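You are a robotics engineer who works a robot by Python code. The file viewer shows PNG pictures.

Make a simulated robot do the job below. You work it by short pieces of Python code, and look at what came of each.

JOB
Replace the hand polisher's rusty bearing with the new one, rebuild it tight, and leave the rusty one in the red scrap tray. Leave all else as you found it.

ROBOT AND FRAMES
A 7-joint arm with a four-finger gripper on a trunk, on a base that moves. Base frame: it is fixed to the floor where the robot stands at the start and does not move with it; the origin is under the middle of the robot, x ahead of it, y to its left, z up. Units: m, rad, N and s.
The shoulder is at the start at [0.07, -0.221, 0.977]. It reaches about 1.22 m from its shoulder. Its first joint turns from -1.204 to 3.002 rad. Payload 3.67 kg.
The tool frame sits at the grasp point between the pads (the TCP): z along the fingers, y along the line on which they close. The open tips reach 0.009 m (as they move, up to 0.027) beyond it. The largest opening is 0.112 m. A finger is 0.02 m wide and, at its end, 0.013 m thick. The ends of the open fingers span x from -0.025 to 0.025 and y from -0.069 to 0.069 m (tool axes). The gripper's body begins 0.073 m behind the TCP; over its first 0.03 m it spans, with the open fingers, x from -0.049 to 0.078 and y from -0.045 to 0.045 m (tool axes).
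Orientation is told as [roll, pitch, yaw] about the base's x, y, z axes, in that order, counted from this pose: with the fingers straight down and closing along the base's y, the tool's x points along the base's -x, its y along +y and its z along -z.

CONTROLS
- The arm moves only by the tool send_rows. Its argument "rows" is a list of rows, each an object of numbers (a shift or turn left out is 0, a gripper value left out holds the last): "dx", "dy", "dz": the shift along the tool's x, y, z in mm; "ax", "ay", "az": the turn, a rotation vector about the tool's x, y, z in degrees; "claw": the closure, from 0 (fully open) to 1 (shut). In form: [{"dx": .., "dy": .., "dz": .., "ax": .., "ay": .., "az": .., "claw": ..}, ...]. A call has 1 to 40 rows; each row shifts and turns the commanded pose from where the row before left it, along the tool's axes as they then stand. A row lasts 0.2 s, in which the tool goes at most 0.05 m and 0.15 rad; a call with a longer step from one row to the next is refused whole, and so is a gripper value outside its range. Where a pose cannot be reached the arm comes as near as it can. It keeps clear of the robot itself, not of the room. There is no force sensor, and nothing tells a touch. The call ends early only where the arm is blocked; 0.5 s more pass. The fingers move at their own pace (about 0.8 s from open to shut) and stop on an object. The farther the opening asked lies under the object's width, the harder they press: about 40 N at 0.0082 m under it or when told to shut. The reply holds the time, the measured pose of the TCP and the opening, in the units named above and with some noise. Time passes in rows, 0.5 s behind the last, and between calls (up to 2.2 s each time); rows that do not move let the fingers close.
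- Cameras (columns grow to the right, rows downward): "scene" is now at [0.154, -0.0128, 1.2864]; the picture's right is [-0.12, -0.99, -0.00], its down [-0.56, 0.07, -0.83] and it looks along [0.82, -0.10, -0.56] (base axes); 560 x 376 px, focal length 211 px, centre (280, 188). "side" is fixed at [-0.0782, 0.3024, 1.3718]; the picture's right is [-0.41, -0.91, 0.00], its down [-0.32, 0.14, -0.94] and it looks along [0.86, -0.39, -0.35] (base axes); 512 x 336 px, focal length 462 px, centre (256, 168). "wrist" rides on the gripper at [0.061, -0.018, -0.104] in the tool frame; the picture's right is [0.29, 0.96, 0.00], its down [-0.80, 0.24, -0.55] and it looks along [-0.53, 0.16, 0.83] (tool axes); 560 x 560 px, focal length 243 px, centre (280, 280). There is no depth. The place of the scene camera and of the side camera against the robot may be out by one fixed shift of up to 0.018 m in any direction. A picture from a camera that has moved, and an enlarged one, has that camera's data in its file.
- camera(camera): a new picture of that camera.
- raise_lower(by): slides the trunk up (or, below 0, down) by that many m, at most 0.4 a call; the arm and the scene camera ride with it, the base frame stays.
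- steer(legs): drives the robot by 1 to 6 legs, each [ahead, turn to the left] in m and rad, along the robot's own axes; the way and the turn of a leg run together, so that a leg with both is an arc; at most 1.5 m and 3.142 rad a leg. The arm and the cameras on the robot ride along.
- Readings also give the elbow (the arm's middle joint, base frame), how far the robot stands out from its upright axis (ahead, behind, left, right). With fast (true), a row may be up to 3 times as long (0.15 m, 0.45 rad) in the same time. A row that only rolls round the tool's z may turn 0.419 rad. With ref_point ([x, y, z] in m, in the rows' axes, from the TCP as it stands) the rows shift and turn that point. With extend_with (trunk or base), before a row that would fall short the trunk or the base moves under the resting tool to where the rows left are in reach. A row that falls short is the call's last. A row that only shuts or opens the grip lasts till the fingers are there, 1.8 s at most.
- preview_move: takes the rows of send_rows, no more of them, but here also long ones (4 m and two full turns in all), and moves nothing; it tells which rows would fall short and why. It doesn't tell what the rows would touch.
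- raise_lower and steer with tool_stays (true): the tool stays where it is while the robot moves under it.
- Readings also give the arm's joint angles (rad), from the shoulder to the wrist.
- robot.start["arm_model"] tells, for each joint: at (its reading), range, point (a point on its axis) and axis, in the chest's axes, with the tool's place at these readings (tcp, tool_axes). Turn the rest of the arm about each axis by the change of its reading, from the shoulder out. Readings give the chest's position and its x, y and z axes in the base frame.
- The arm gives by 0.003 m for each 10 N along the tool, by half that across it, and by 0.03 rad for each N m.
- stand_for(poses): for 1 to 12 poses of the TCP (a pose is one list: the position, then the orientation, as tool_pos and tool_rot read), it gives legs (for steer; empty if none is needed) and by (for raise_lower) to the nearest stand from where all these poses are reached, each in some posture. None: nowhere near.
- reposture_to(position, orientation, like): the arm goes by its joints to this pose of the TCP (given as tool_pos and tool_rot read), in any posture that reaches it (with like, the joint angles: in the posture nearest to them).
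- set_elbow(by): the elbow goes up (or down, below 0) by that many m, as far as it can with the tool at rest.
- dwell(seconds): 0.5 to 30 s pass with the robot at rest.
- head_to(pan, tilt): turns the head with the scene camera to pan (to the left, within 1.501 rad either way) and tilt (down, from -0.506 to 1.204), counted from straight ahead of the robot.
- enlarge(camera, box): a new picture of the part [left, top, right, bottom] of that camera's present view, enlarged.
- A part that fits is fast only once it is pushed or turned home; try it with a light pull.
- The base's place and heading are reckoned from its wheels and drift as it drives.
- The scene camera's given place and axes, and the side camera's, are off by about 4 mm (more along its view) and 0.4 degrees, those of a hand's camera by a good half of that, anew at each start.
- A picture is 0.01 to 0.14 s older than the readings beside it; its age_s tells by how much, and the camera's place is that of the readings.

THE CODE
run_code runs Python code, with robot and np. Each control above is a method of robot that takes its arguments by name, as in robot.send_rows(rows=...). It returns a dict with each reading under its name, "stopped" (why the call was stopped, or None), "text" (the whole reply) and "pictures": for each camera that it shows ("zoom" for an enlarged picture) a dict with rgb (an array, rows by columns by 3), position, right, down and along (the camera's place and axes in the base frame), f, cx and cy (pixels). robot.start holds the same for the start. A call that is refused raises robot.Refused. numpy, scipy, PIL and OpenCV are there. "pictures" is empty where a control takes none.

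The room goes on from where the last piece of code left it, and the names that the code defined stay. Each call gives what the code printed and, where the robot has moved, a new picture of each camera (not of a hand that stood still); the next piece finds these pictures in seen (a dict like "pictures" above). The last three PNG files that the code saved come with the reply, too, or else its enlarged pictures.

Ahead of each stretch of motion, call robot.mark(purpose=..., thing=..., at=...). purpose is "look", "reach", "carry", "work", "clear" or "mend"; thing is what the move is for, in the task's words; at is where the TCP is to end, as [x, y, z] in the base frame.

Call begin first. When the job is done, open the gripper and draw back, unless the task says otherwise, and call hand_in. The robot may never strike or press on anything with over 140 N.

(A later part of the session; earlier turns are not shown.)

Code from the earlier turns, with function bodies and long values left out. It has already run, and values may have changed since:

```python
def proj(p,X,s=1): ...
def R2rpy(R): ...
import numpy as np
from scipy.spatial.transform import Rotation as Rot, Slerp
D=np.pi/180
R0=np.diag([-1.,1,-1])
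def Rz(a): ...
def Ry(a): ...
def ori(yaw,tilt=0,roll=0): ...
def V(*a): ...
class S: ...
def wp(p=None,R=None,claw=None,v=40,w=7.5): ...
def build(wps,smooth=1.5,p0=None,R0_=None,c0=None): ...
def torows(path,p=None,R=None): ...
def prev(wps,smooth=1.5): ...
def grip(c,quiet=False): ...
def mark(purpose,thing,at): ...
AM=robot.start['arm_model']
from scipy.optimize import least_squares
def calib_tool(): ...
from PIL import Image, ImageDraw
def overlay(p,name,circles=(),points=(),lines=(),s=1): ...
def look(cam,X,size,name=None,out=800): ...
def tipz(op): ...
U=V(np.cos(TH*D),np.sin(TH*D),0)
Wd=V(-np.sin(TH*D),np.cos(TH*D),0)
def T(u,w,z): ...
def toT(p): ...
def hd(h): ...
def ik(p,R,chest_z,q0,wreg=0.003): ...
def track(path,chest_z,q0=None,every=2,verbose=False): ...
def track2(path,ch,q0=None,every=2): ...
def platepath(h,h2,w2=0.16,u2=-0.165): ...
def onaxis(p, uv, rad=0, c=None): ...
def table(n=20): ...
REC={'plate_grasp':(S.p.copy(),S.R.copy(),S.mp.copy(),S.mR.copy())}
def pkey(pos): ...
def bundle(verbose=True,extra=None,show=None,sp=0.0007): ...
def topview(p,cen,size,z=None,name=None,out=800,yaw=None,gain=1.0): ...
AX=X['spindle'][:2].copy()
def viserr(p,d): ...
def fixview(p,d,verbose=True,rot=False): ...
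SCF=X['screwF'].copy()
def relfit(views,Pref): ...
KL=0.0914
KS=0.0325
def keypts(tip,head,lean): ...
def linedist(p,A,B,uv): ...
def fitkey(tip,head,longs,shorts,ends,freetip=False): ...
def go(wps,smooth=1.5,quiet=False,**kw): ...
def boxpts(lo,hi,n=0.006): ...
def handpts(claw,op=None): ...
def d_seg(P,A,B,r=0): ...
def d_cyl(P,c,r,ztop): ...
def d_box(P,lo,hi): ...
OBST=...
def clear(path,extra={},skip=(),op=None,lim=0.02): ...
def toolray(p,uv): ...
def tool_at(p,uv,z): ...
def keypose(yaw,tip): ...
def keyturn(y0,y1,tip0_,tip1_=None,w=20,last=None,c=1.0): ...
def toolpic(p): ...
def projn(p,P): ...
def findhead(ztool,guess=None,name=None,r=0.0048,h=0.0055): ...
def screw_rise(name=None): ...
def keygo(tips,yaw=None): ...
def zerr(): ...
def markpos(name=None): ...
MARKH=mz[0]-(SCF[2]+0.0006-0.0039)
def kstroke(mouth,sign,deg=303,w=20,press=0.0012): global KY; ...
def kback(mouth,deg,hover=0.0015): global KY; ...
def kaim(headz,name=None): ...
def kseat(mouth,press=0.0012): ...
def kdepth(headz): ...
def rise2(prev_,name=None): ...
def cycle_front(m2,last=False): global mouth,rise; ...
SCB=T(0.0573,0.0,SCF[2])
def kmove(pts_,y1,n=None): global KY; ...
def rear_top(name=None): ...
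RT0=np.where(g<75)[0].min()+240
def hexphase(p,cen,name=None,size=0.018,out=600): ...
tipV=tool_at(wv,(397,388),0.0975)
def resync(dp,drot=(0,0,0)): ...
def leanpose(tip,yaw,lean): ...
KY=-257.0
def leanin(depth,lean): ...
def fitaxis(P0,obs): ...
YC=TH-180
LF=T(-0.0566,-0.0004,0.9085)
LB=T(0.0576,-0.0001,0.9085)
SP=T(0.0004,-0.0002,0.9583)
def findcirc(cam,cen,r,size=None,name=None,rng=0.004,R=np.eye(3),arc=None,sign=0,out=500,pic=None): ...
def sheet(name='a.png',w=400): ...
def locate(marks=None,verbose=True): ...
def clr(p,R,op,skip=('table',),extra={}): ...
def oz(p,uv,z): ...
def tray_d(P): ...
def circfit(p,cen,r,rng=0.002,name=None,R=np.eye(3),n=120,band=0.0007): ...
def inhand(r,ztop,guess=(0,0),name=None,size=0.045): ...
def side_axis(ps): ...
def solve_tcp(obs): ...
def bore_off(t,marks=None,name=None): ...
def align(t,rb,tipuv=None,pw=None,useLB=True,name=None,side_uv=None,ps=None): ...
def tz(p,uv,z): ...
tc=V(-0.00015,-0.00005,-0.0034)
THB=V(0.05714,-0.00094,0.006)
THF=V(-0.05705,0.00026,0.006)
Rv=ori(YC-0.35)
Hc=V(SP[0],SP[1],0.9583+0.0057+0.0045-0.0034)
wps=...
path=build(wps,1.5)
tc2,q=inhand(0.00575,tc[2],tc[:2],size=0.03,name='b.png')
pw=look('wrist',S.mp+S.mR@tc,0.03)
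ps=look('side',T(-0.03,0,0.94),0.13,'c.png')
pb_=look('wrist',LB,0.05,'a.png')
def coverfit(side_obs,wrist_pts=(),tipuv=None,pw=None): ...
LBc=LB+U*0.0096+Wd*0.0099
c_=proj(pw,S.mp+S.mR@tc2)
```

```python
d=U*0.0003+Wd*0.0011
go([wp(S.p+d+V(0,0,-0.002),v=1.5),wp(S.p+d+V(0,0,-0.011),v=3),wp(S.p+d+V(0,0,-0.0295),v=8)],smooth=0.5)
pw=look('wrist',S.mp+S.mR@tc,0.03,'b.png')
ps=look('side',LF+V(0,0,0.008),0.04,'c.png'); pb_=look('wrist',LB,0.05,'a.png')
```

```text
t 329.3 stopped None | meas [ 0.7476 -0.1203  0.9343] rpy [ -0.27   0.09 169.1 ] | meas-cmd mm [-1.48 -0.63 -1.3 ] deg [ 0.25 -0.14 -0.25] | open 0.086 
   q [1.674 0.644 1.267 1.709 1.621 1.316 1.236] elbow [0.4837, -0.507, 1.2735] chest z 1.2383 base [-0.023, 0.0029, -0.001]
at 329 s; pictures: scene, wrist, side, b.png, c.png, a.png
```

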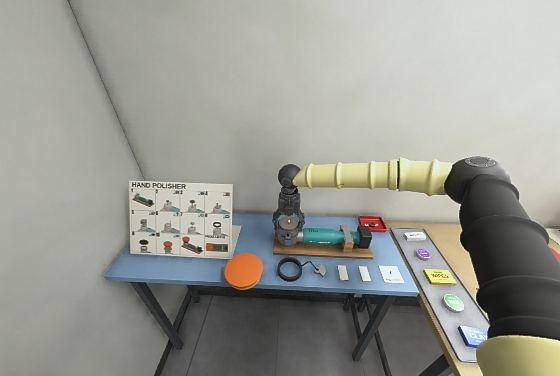

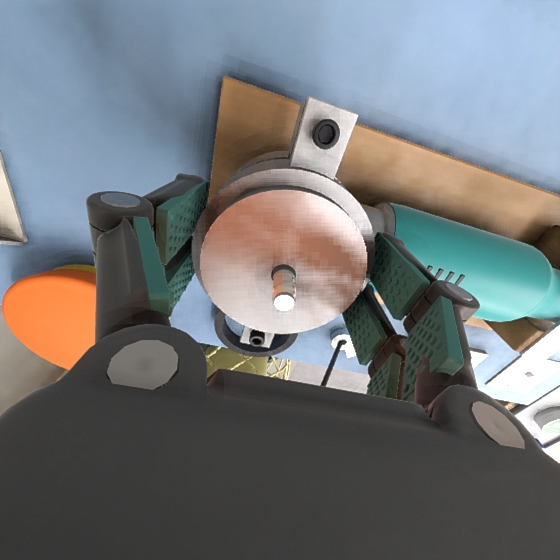

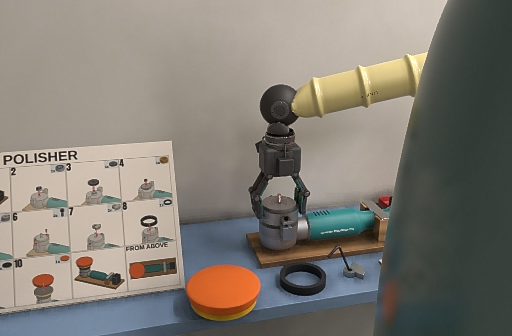

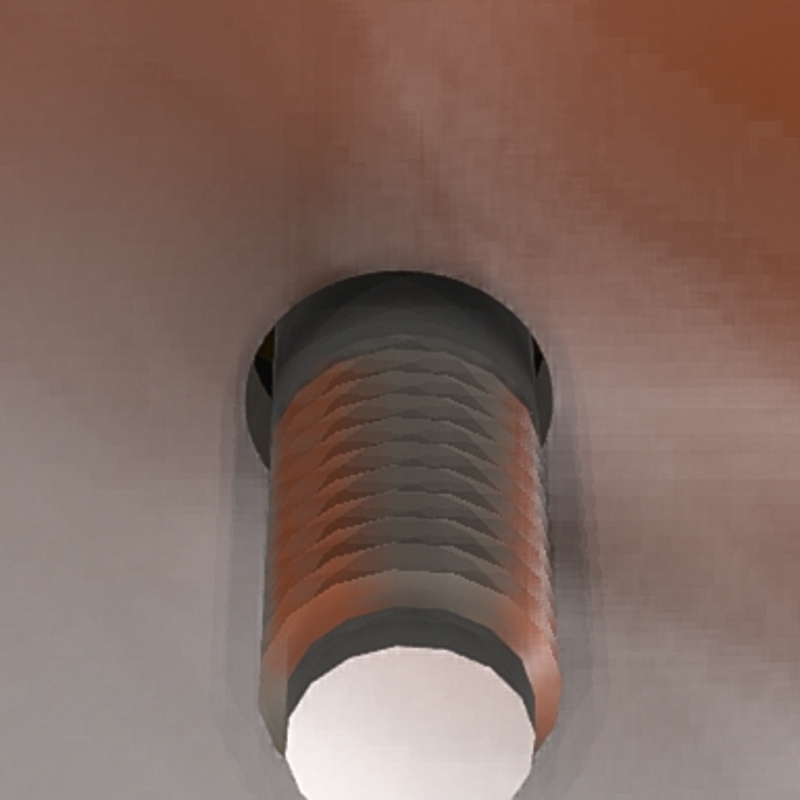

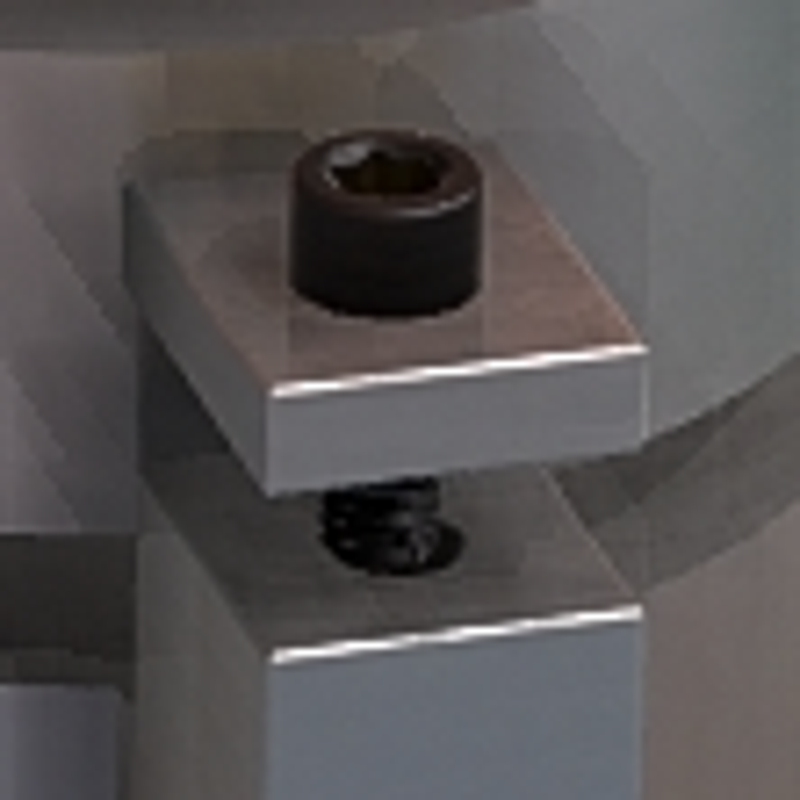

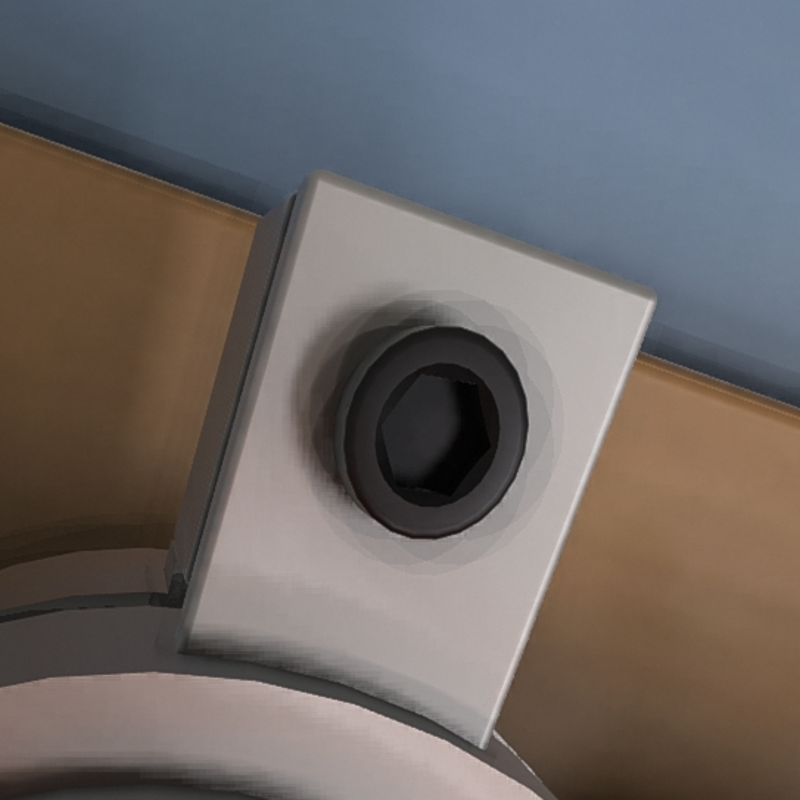

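```python
S.dbg=[]
pS,uvS,_,_=findcirc('wrist',SP,0.004)
o=coverfit([(ps,(388,174),THF+V(0,0,0.0005))],[(pb_,(285,196),LBc,0.0004),(pS,uvS,SP,0.0002)])
print(proj(ps,LF))
im=Image.fromarray(np.asarray(pb_['rgb']).astype(np.uint8)).crop((200,130,400,330)).resize((800,800),Image.BICUBIC); im=im.point(lambda v:min(255,int(255*(v/255)**0.6))); im.save('a.png')
```

```text
res [-0.5  0.3  0.7  0.4 -1.  -0.5  0.6 -0.1  0.3  0.2] dyaw 0.07 true-cmd [ 0.32 -1.03 -0.34]
{'bore': array([  0.64,   0.18, -19.64]), 'rear': array([ 0.76,  0.48, 20.86]), 'front': array([ 0.76,  0.64, 20.67])}
[394.9482 543.6128]
at 329 s; pictures: a.png
```

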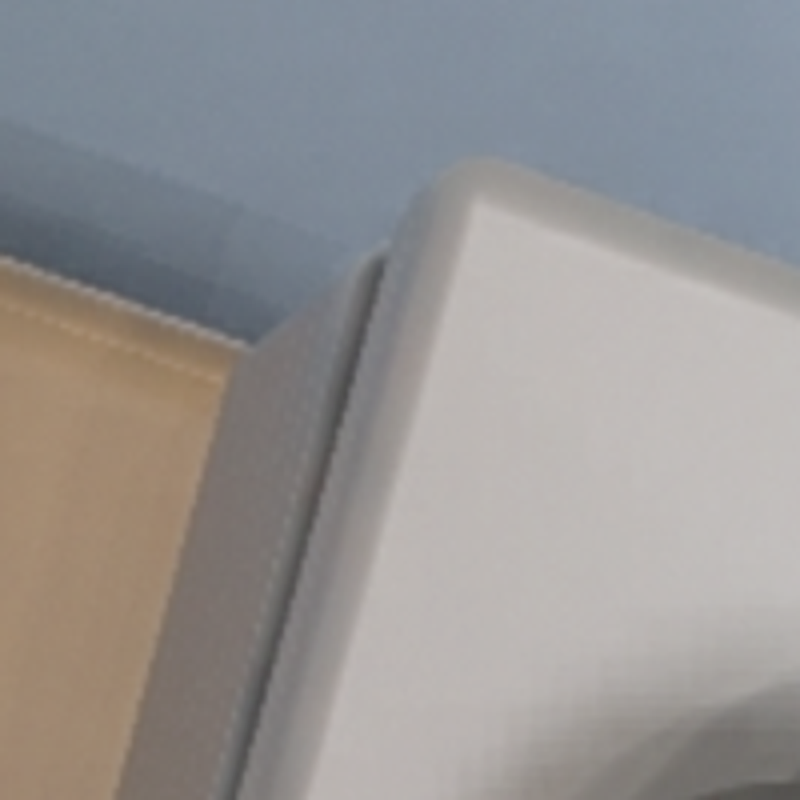

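```python
d=-U*0.00065-Wd*0.0004
zhome=S.p[2]-0.0091
mark('work','cover',V(*(S.p+d)[:2],zhome))
go([wp(S.p+d+V(0,0,-0.0005),v=1),wp(S.p+d+V(0,0,-0.0105),v=2.5)],smooth=0.5)
S.dbg=[]
ps=look('side',LF+V(0,0,0.008),0.04,'c.png'); pb_=look('wrist',LB,0.05,'a.png'); pa_=look('side',V(SP[0],SP[1],0.915),0.15,'b.png')
```

```text
t 330.6 stopped None | meas [ 0.748  -0.1194  0.9255] rpy [ -0.11   0.08 169.11] | meas-cmd mm [-0.43  0.57  0.35] deg [ 0.1  -0.1  -0.24] | open 0.086 
   q [1.667 0.641 1.26  1.705 1.614 1.307 1.236] elbow [0.4843, -0.5025, 1.269] chest z 1.2384 base [-0.023, 0.0029, -0.001]
at 331 s; pictures: scene, wrist, side, c.png, a.png, b.png
```

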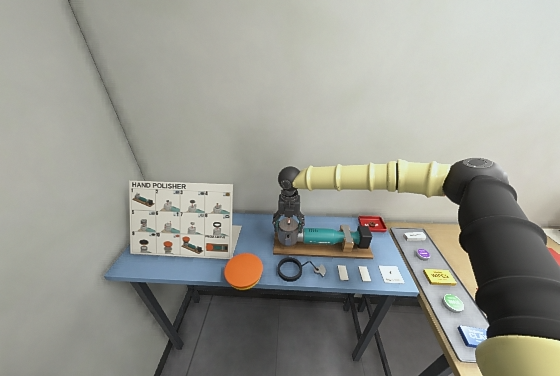

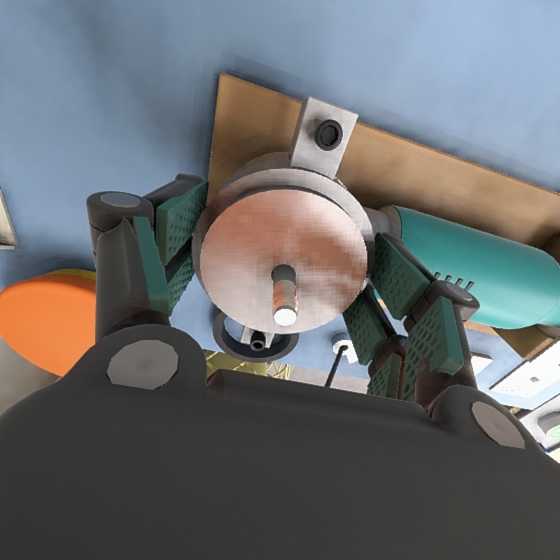

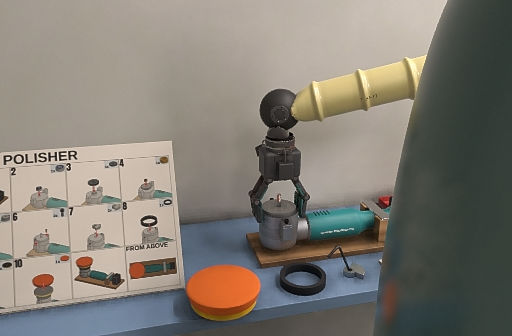

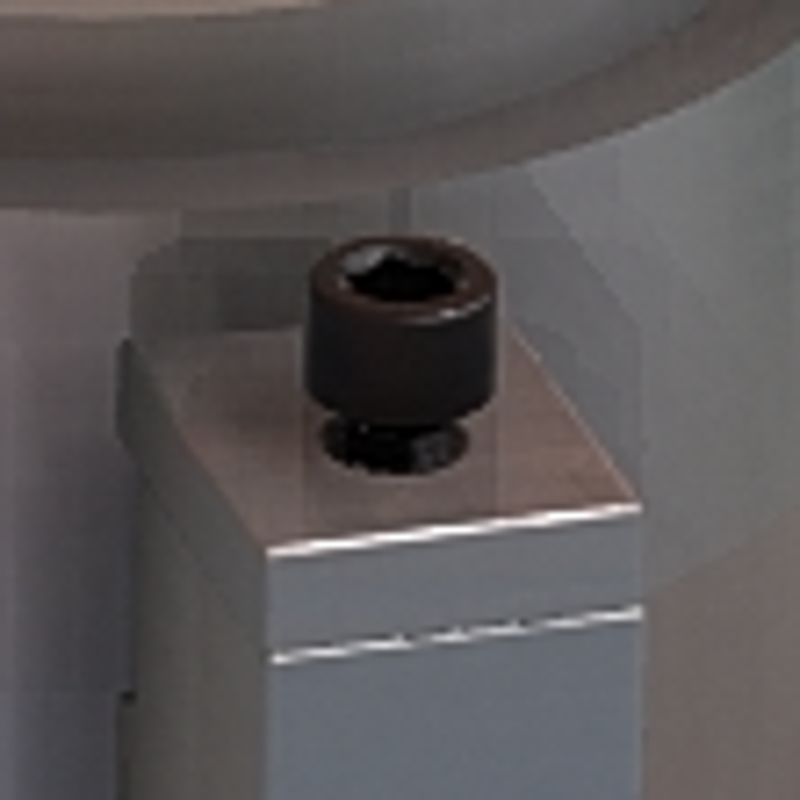

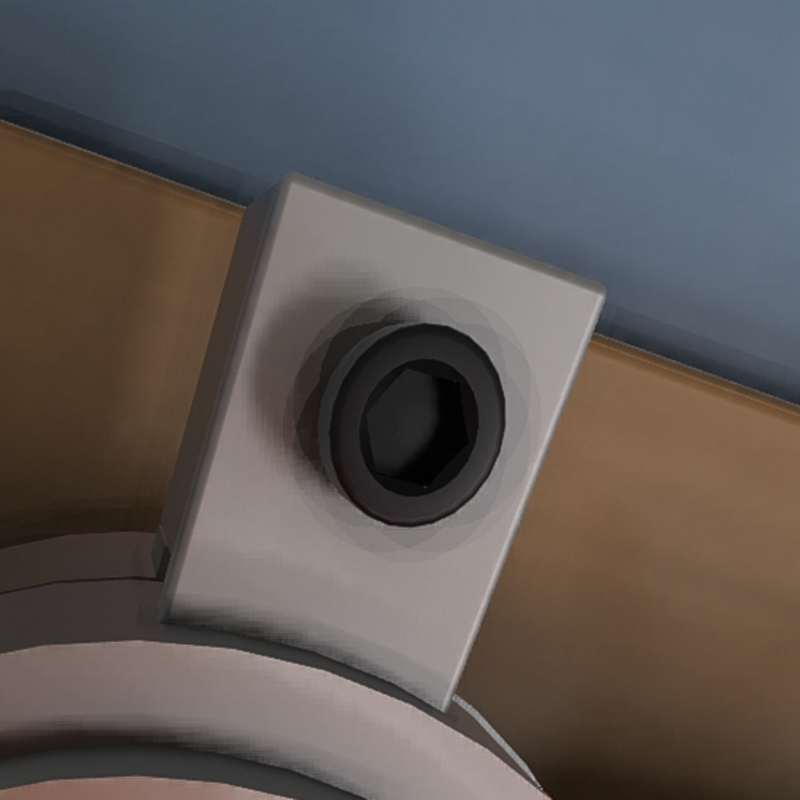

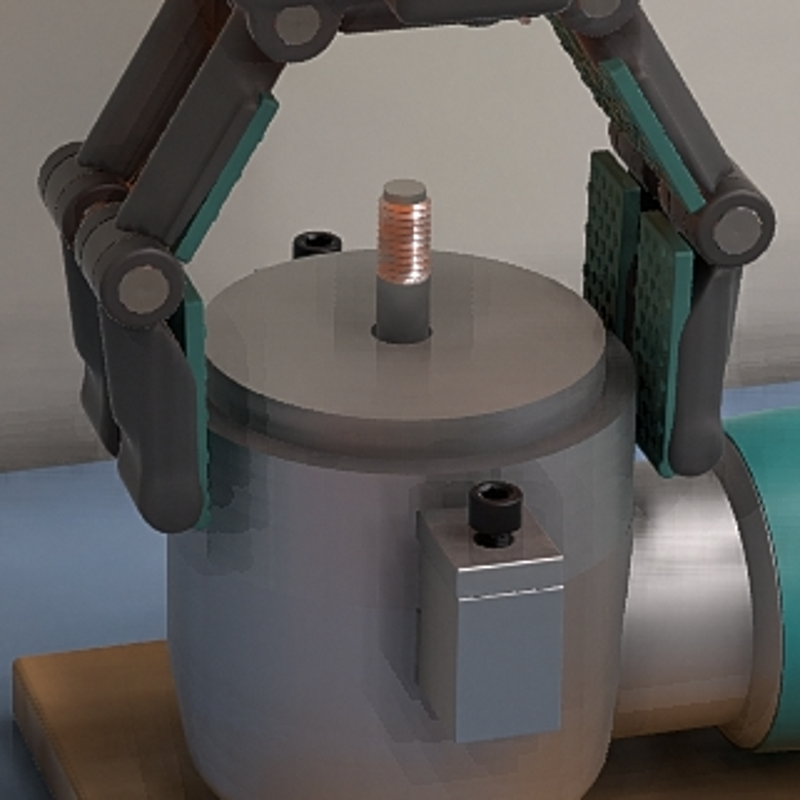

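```python
print('rear',(RT0-rear_top())/18.4,'front',screw_rise())
print(tipV,KY,MARKH,KL,KS)
```

```text
rear 2.9771554857424793 front (np.float64(0.5), np.float64(3.3888888888888884))
[0.0158 0.0001 0.0975] -257.0 0.04763654663000538 0.0914 0.0325
at 331 s; pictures: 1025_zoom.png, 1027_zoom.png
```

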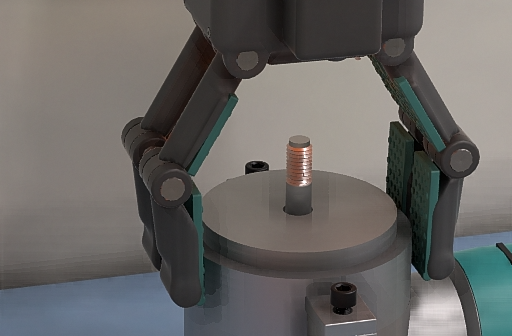

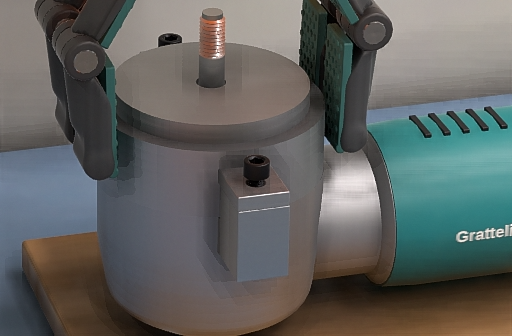

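```python
S.dbg=[]
pS,uvS,_,_=findcirc('wrist',SP,0.004)
pb_=look('wrist',SCB+V(0,0,0.003),0.025); pf_=look('wrist',SCF+V(0,0,0.003),0.025)
a=topview(pb_,SCB+V(0,0,0.003),0.018,out=500,gain=2.5); b=topview(pf_,SCF+V(0,0,0.003),0.018,out=500,gain=2.5)
Image.fromarray(np.hstack([a,b])).save('a.png')
KT=T(-0.135,-0.1145,0.822)
kc=KT+V(0,0.02,0.045)
pks=look('side',kc,0.13,'b.png'); pkc=look('scene',kc,0.13,'c.png')
```

```text
at 331 s; pictures: a.png, b.png, c.png
```

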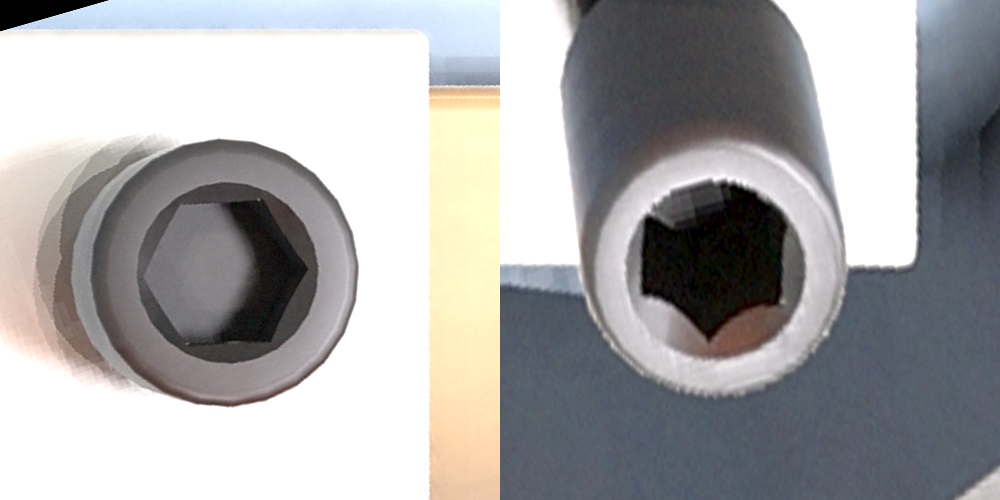

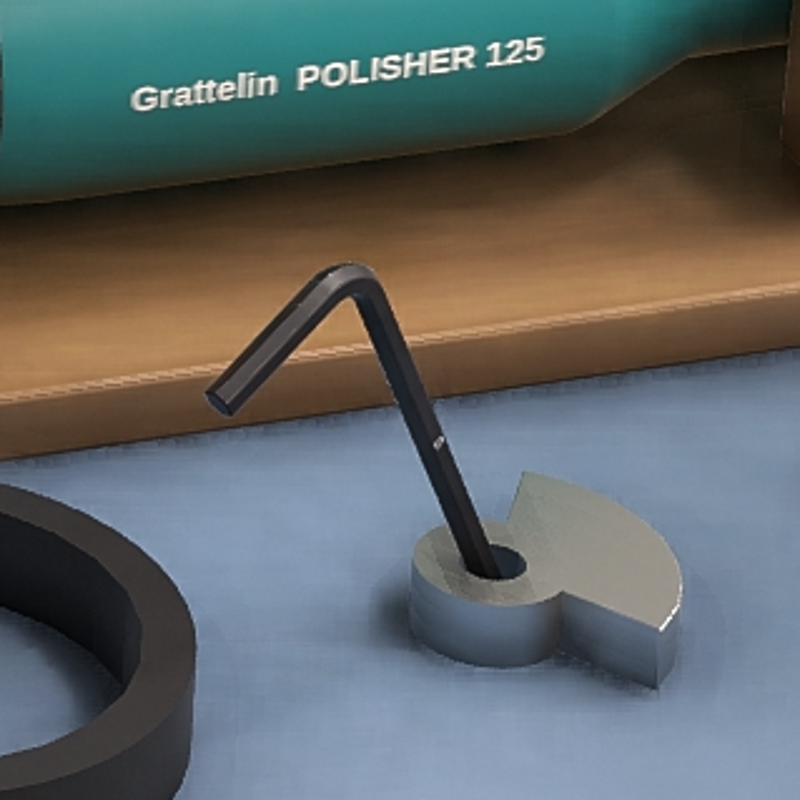

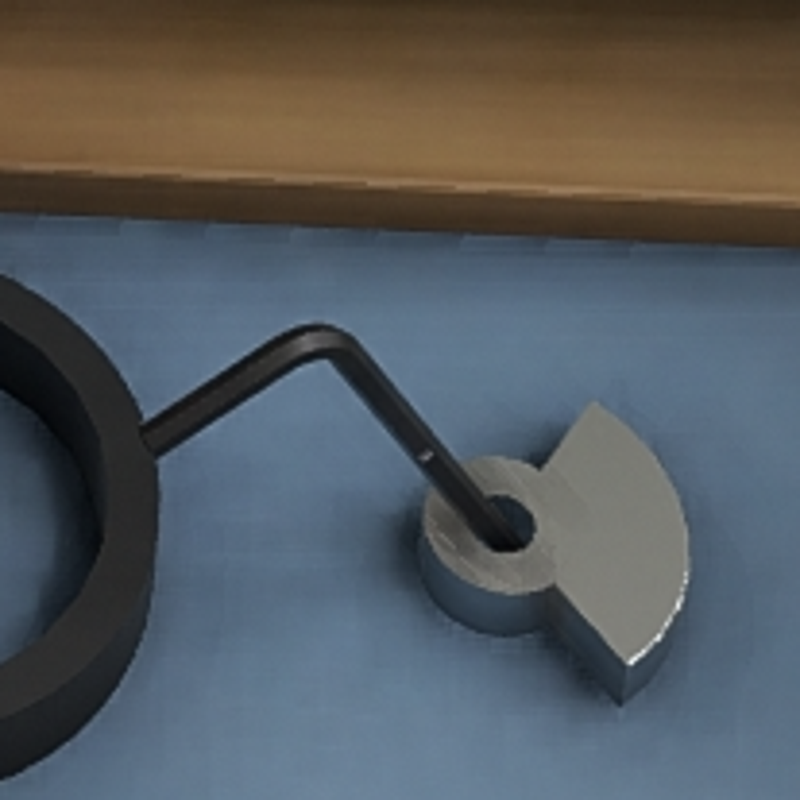

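```python
PH_R=22.1; PH_F=45.0
def fitkey2(tip,head,lean,longs,shorts,ends,wt=0.5):
    def f(x):
        t,c,s,R=keypts(tip+x[3:6]/1000,x[0],x[1:3]); r=[]
        for p,uv in longs: r.append(linedist(p,t,c,uv))
        for p,uv in shorts: r.append(linedist(p,c,s,uv))
        for p,uv in ends: r+=list((proj(p,s)-np.array(uv))*((s-p['position'])@p['along'])/p['f']*1000)
        return np.array(r+list(x[3:5]*wt*0.3)+[x[5]*wt*2])
    s=least_squares(f,[head,lean[0],lean[1],0,0,0]); print('head %.1f lean %.2f %.2f tip shift'%tuple(s.x[:3]),s.x[3:].round(2),'res',s.fun.round(2))
    return keypts(tip+s.x[3:6]/1000,s.x[0],s.x[1:3])
KT=T(-0.134,-0.1175,0.8215)
kl=[(pks,u) for u in [(372,305),(404,378),(437,455),(483,560)]]+[(pkc,u) for u in [(352,365),(401,423),(450,478),(497,531)]]
ks=[(pks,u) for u in [(318,297),(270,350),(232,391)]]+[(pkc,u) for u in [(280,358),(220,396),(165,432)]]
kt,kcn,ke,KR=fitkey2(KT,103,(28,0),kl,ks,[(pks,(219,403))])
print(toT(kt),toT(kcn),toT(ke))
overlay(pks,'a.png',lines=[(kt,kcn),(kcn,ke)]); overlay(pkc,'b.png',lines=[(kt,kcn),(kcn,ke)])
Rk=KR@R0; Gk=kcn-Rk@V(0.0160,0,0.0062); print(Gk,np.round(R2rpy(Rk)/D,1), REC['key_park'][0],np.round(R2rpy(REC['key_park'][1])/D,1))
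```

```text
head 102.2 lean 28.31 0.76 tip shift [-0.23 -0.69  0.18] res [ 0.03 -0.03  0.02 -0.06  0.14  0.23 -0.02 -0.22 -0.26 -0.02  0.07  0.16  0.01  0.02 -0.07  0.24 -0.04 -0.1   0.18]
[-0.1341 -0.1182  0.8217] [-0.1518 -0.0787  0.9021] [-0.1628 -0.0522  0.8867]
[ 0.5811 -0.154   0.9   ] [ -0.8  28.3 102.2] [ 0.5843 -0.161   0.9078] [  0.   21.5 103. ]
at 331 s; pictures: a.png, b.png
```

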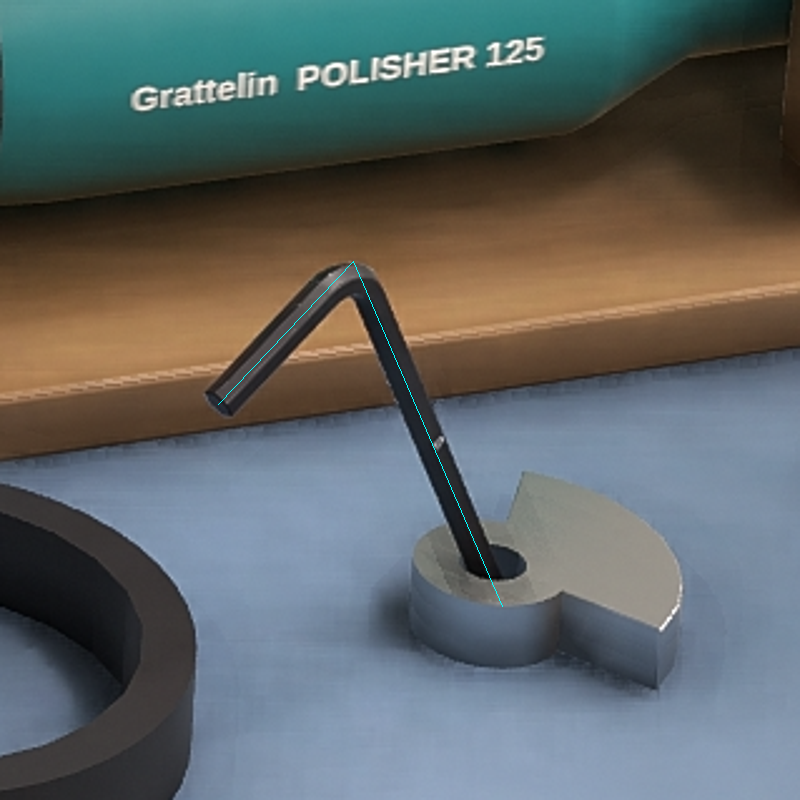

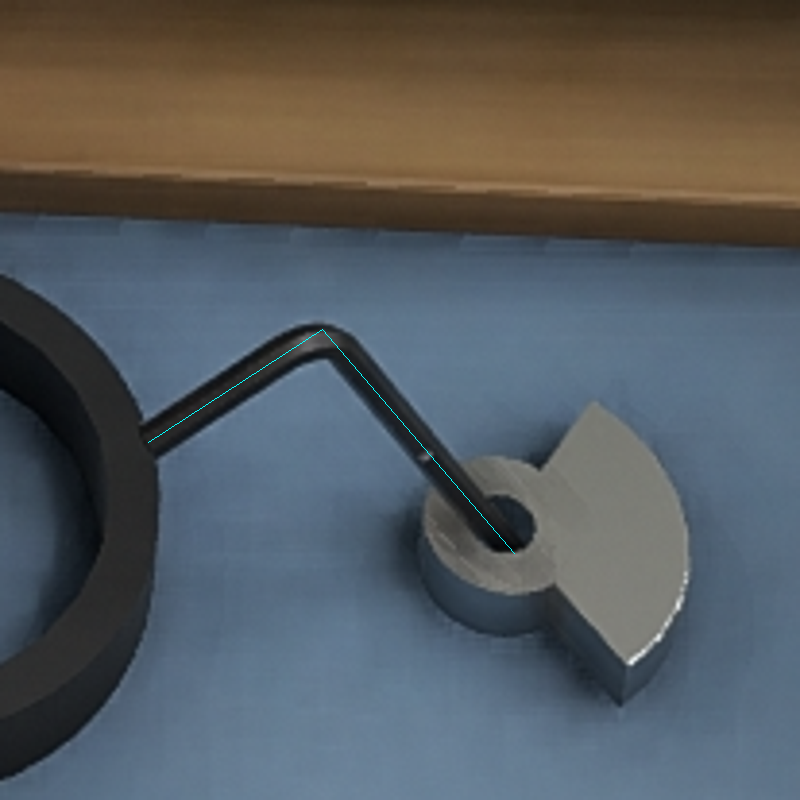

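```python
OBST['head']=lambda P:d_cyl(P,AX,0.044,0.93); OBST['lugs']=lambda P:d_box(P,[-0.067,-0.01,0.87],[0.067,0.01,0.9235])
pre=Gk-Rk[:,2]*0.03
wps=[wp(V(S.p[0],S.p[1],0.99),Rv,0.1),wp(T(-0.08,-0.02,1.0),Rz(-35*D)@Rv@Ry(-0*D),0.5),wp(Gk-Rk[:,2]*0.065,Rk,0.78),wp(pre,Rk,0.78,v=20)]
S.c=0.1; path=build(wps,1.5); m=clear(path); n_,txt=prev(wps); print(n_,txt); S.c=1.0
if m>0.003 and 'every row' in txt:
    mark('clear','cover',V(SP[0],SP[1],0.99))
    go([wp(S.p+V(0,0,0.001),claw=0.3)],smooth=0,quiet=True) if False else None
    grip(0.1,quiet=True)
    print('rear',(RT0-rear_top())/18.4,'front',screw_rise())
    mark('reach','hex key',Gk); go(wps,1.5)
    pkw=look('wrist',kcn-KR[:,2]*0.02,0.09,'a.png'); pks2=look('side',kcn,0.12,'b.png')
```

```text
clearance mm {'body': (17.0, 0), 'head': (6.1, 0), 'spindle': (18.5, 5), 'key': (10.7, 15)} of 16
16 every row is in reach
rear 2.9807692260526557 front (np.float64(0.5), np.float64(3.3888888888888884))
t 335.0 stopped None | meas [ 0.5789 -0.1411  0.9235] rpy [ -0.53  28.17 102.03] | meas-cmd mm [ 1.14 -0.92 -2.97] deg [ 0.09  0.22 -0.3 ] | open 0.0248 
   q [1.785 0.564 1.063 2.126 1.391 1.618 2.909] elbow [0.4999, -0.4721, 1.3193] chest z 1.2409 base [-0.023, 0.0029, -0.001]
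at 335 s; pictures: scene, wrist, side, a.png, b.png
```

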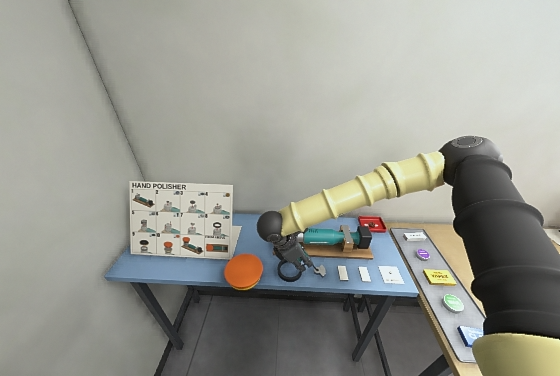

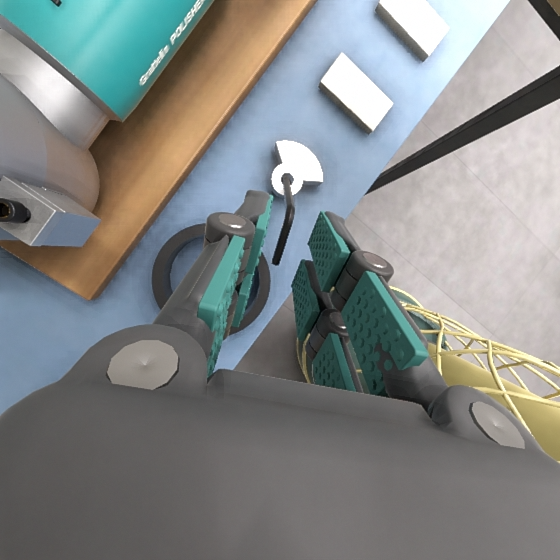

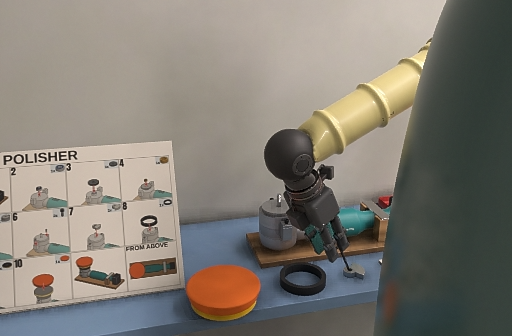

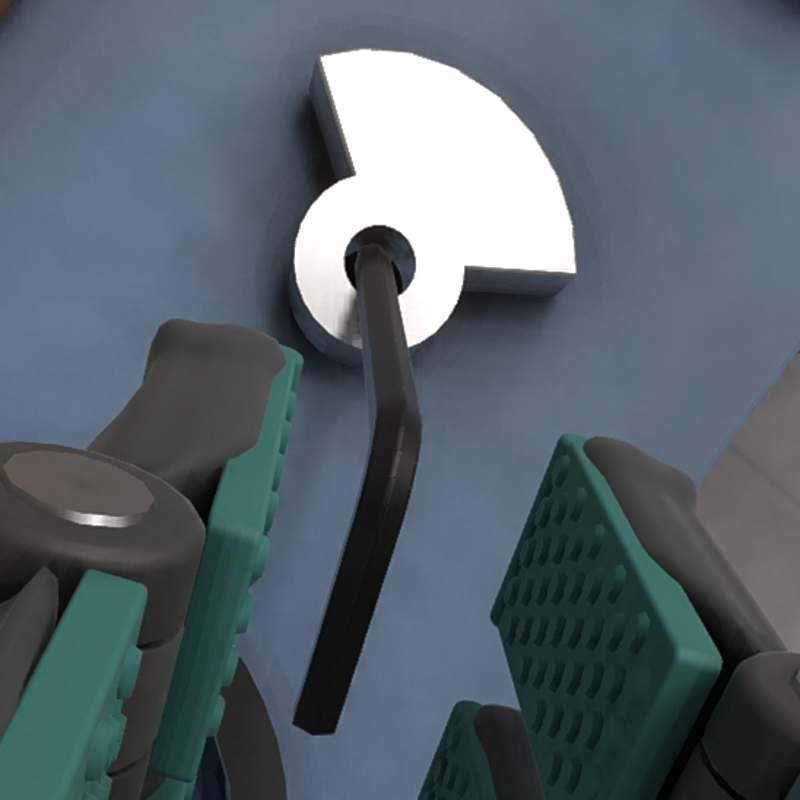

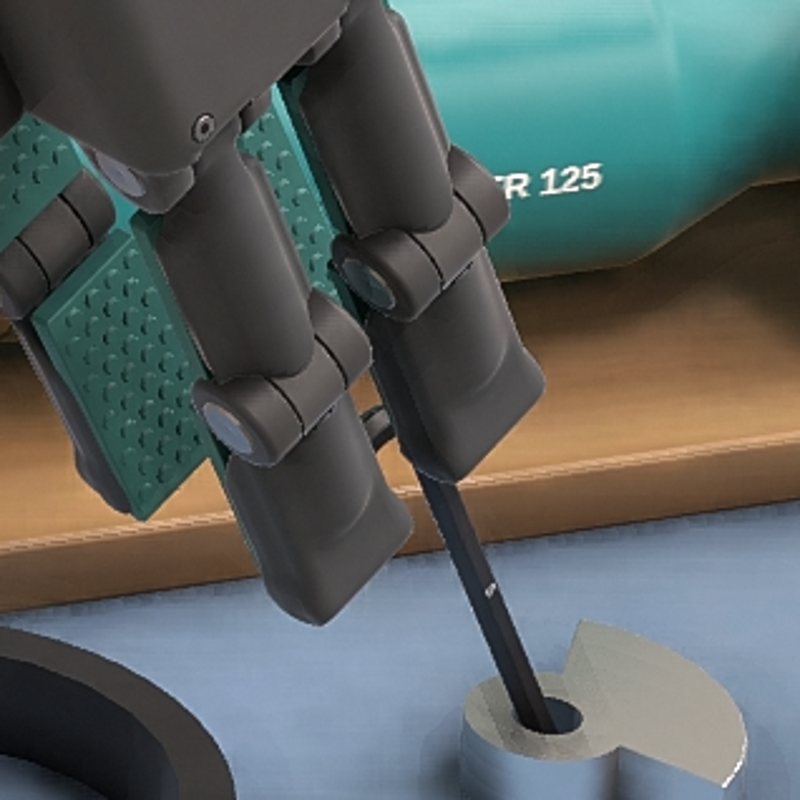

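```python
wl=[(377,270),(386,335),(394,395)]; ws=[(385,490),(350,610),(322,705)]; we=(314,728)
cwb=oz(pks,(497,562),0.832); print('cw bore top',toT(cwb),toT(oz(pkc,(505,522),0.832)))
def f(x):
    q=dict(pkw); q['position']=pkw['position']+x/1000
    r=[linedist(q,kt,kcn,u) for u in wl]+[linedist(q,kcn,ke,u) for u in ws]
    r+=list((proj(q,ke)-we)*((ke-q['position'])@q['along'])/q['f']*1000*0.5)
    r+=list((proj(q,cwb)-V(380,261))*((cwb-q['position'])@q['along'])/q['f']*1000*0.7)
    return np.array(r+list(x*0.15))
s=least_squares(f,np.zeros(3)); print(s.x.round(2),s.fun.round(2))
tp=S.mp+s.x/1000; print('true-cmd',np.round((tp-S.p)*1000,2))
print('corner in tool',np.round(S.mR.T@(kcn-tp)*1000,2),'tip',np.round(S.mR.T@(kt-tp)*1000,2),'end',np.round(S.mR.T@(ke-tp)*1000,2))
q=dict(pkw); q['position']=pkw['position']+s.x/1000; overlay(q,'a.png',lines=[(kt,kcn),(kcn,ke)])
# finger-tip corners in the side picture
op=S.open; P_=[tp+S.mR@V(a,b*(op/2),tipz(op)) for a in (-0.025,-0.005,0.005,0.025) for b in (-1,1)]
overlay(pks2,'b.png',points=P_,lines=[(kt,kcn),(kcn,ke)])
```

```text
cw bore top [-0.1363 -0.1154  0.832 ] [-0.1354 -0.1155  0.832 ]
[-1.16 -0.04 -1.29] [ 0.08  0.11  0.09 -0.33  0.06  0.34 -0.11 -0.18  0.63  0.08 -0.17 -0.01 -0.19]
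true-cmd [-0.02 -0.97 -4.26]
corner in tool [17.27 -0.51 31.96] tip [ 17.49  -1.01 123.36] end [-15.23  -0.41  32.04]
at 335 s; pictures: a.png, b.png
```

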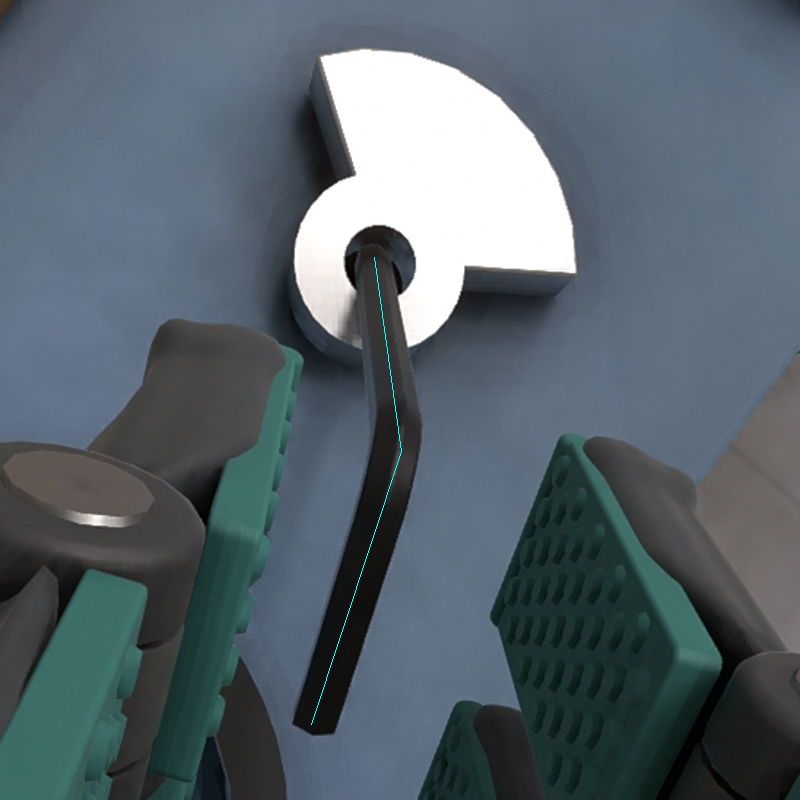

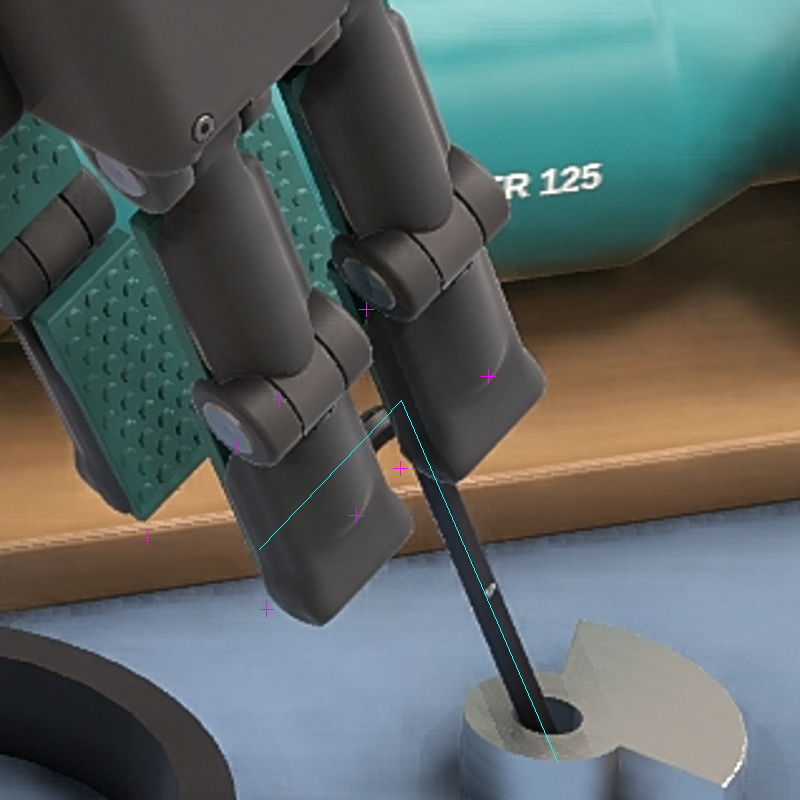

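```python
go([wp(S.p+S.R@V(0.0005,-0.0003,0.028),claw=0.86,v=12)],smooth=0.7,quiet=True)
pkw=look('wrist',S.mp+S.mR@V(0.012,0,0.03),0.09,'a.png')
grip(1.0)
pkw2=look('wrist',S.mp+S.mR@V(0.012,0,0.03),0.09,'b.png'); pks2=look('side',kcn,0.12,'c.png')
```

```text
t 337.3 stopped None | meas [ 0.581  -0.1526  0.8995] rpy [ -0.97  28.15 101.74] | meas-cmd mm [-0.32  0.87 -2.47] deg [ 0.19 -0.15 -0.38] | open 0.0051 
   q [1.763 0.576 1.03  2.117 1.342 1.592 2.908] elbow [0.4951, -0.4789, 1.3097] chest z 1.2409 base [-0.023, 0.0029, -0.001]
at 337 s; pictures: scene, wrist, side, a.png, b.png, c.png
```

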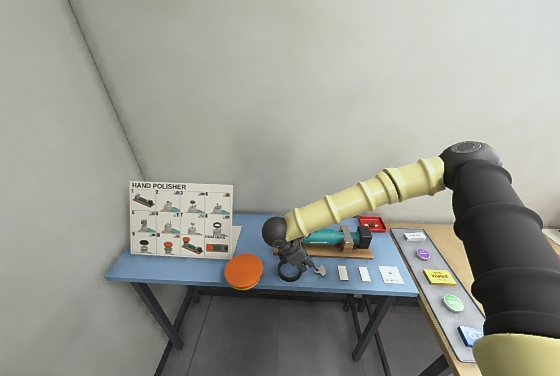

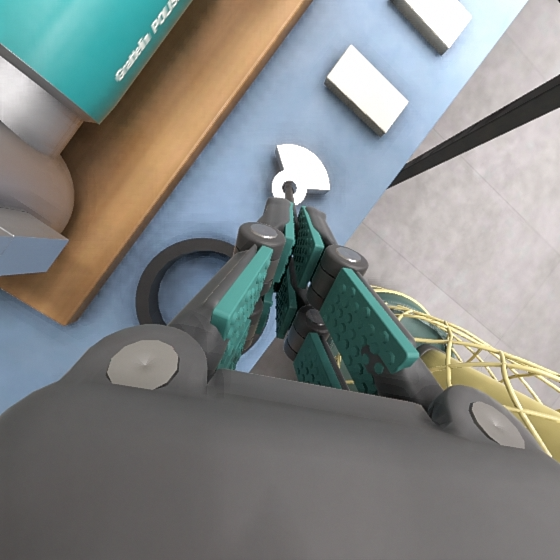

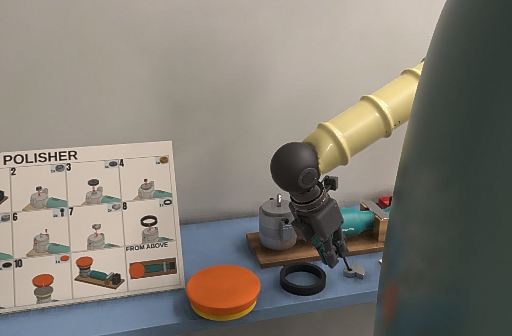

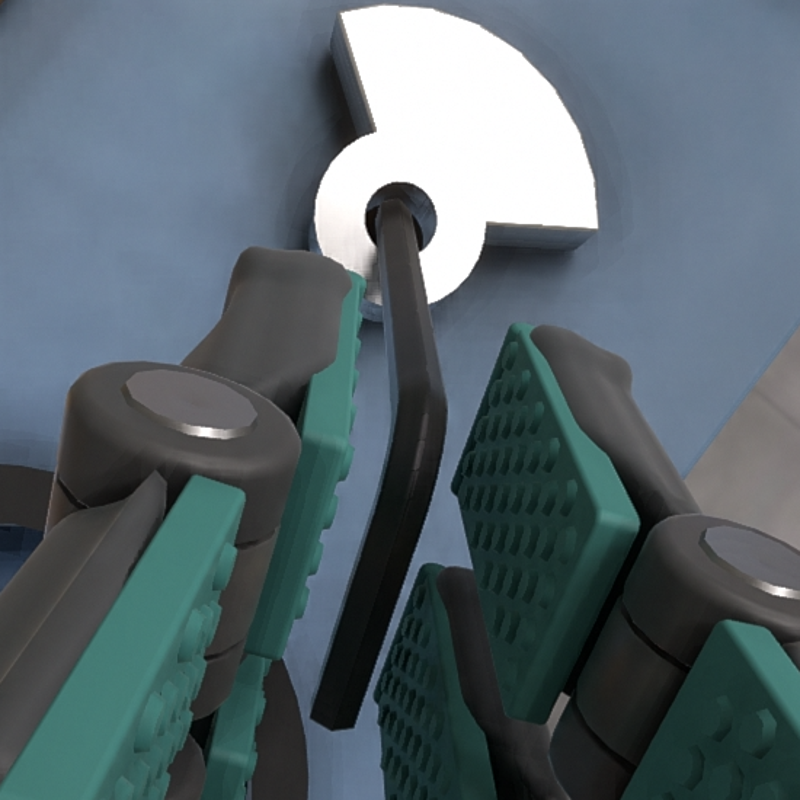

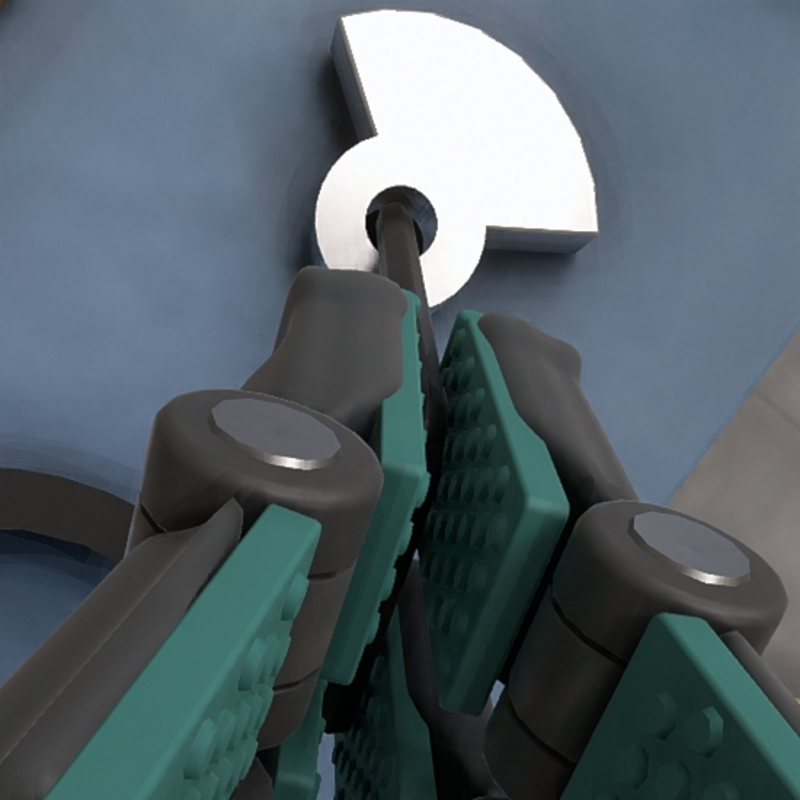

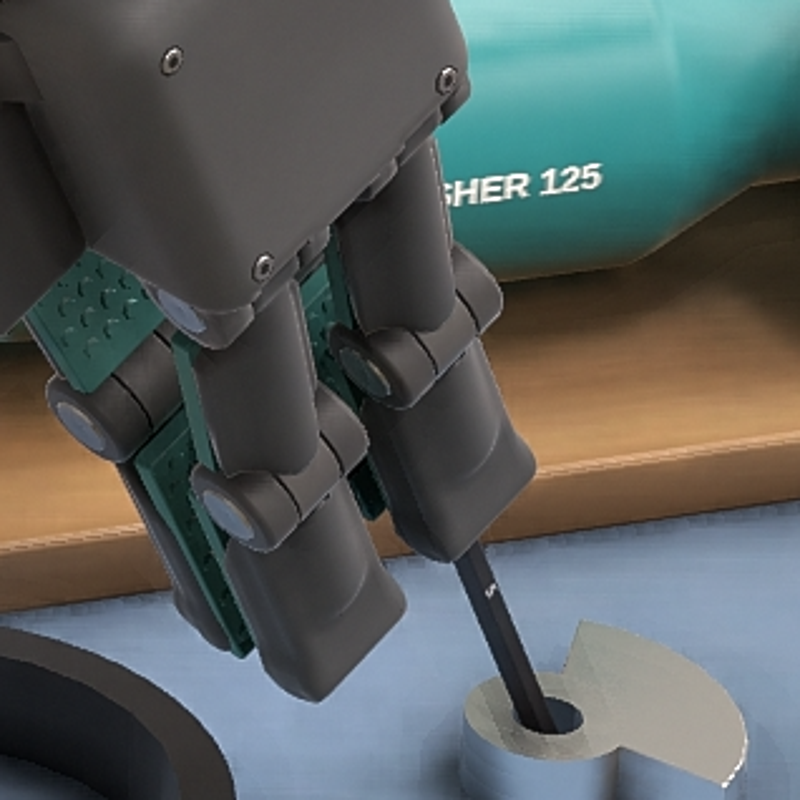

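```python
tipV=V(0.0162,0.0,0.0977)
cur=S.p+S.R@tipV; R1=S.R.copy(); KY=-257.8
Cm=cur+(-R1[:,2])*0.0052
pa=[]
for s_,up in ((0.12,0.0008),(0.3,0.003),(0.55,0.008),(0.8,0.016),(1.0,0.028)):
    R_=Slerp([0,1],Rot.from_matrix([R1,ori(KY)]))(s_).as_matrix(); tip=Cm+R_[:,2]*(0.0052-up); pa.append((tip-R_@tipV,R_,1.0))
print([np.round(np.linalg.norm([r.get(k,0) for k in('ax','ay','az')]),1) for r in torows(pa)])
ob=dict(OBST); del OBST['key']
clear(pa,op=0.005)
hov=SCB+V(0,0,0.003+0.005)
pts_=[tip+V(0,0,0.04),T(-0.07,-0.085,0.95),T(0.04,-0.045,0.955),hov+V(0,0,0.02),hov]
test=pa+keyturn(KY,22.1,pts_[0],hov+V(0,0,0.03),w=20)+keyturn(22.1,-280,hov,w=20)
print(len(test)); print(robot.preview_move(rows=torows(test))['text'])
print(AM['range'][6])
```

```text
[np.float64(3.4), np.float64(5.1), np.float64(7.1), np.float64(7.1), np.float64(5.7)]
clearance mm {} of 5
37
every row is in reach
[-3.00197, 3.00197]
at 337 s; pictures: scene, wrist, side
```

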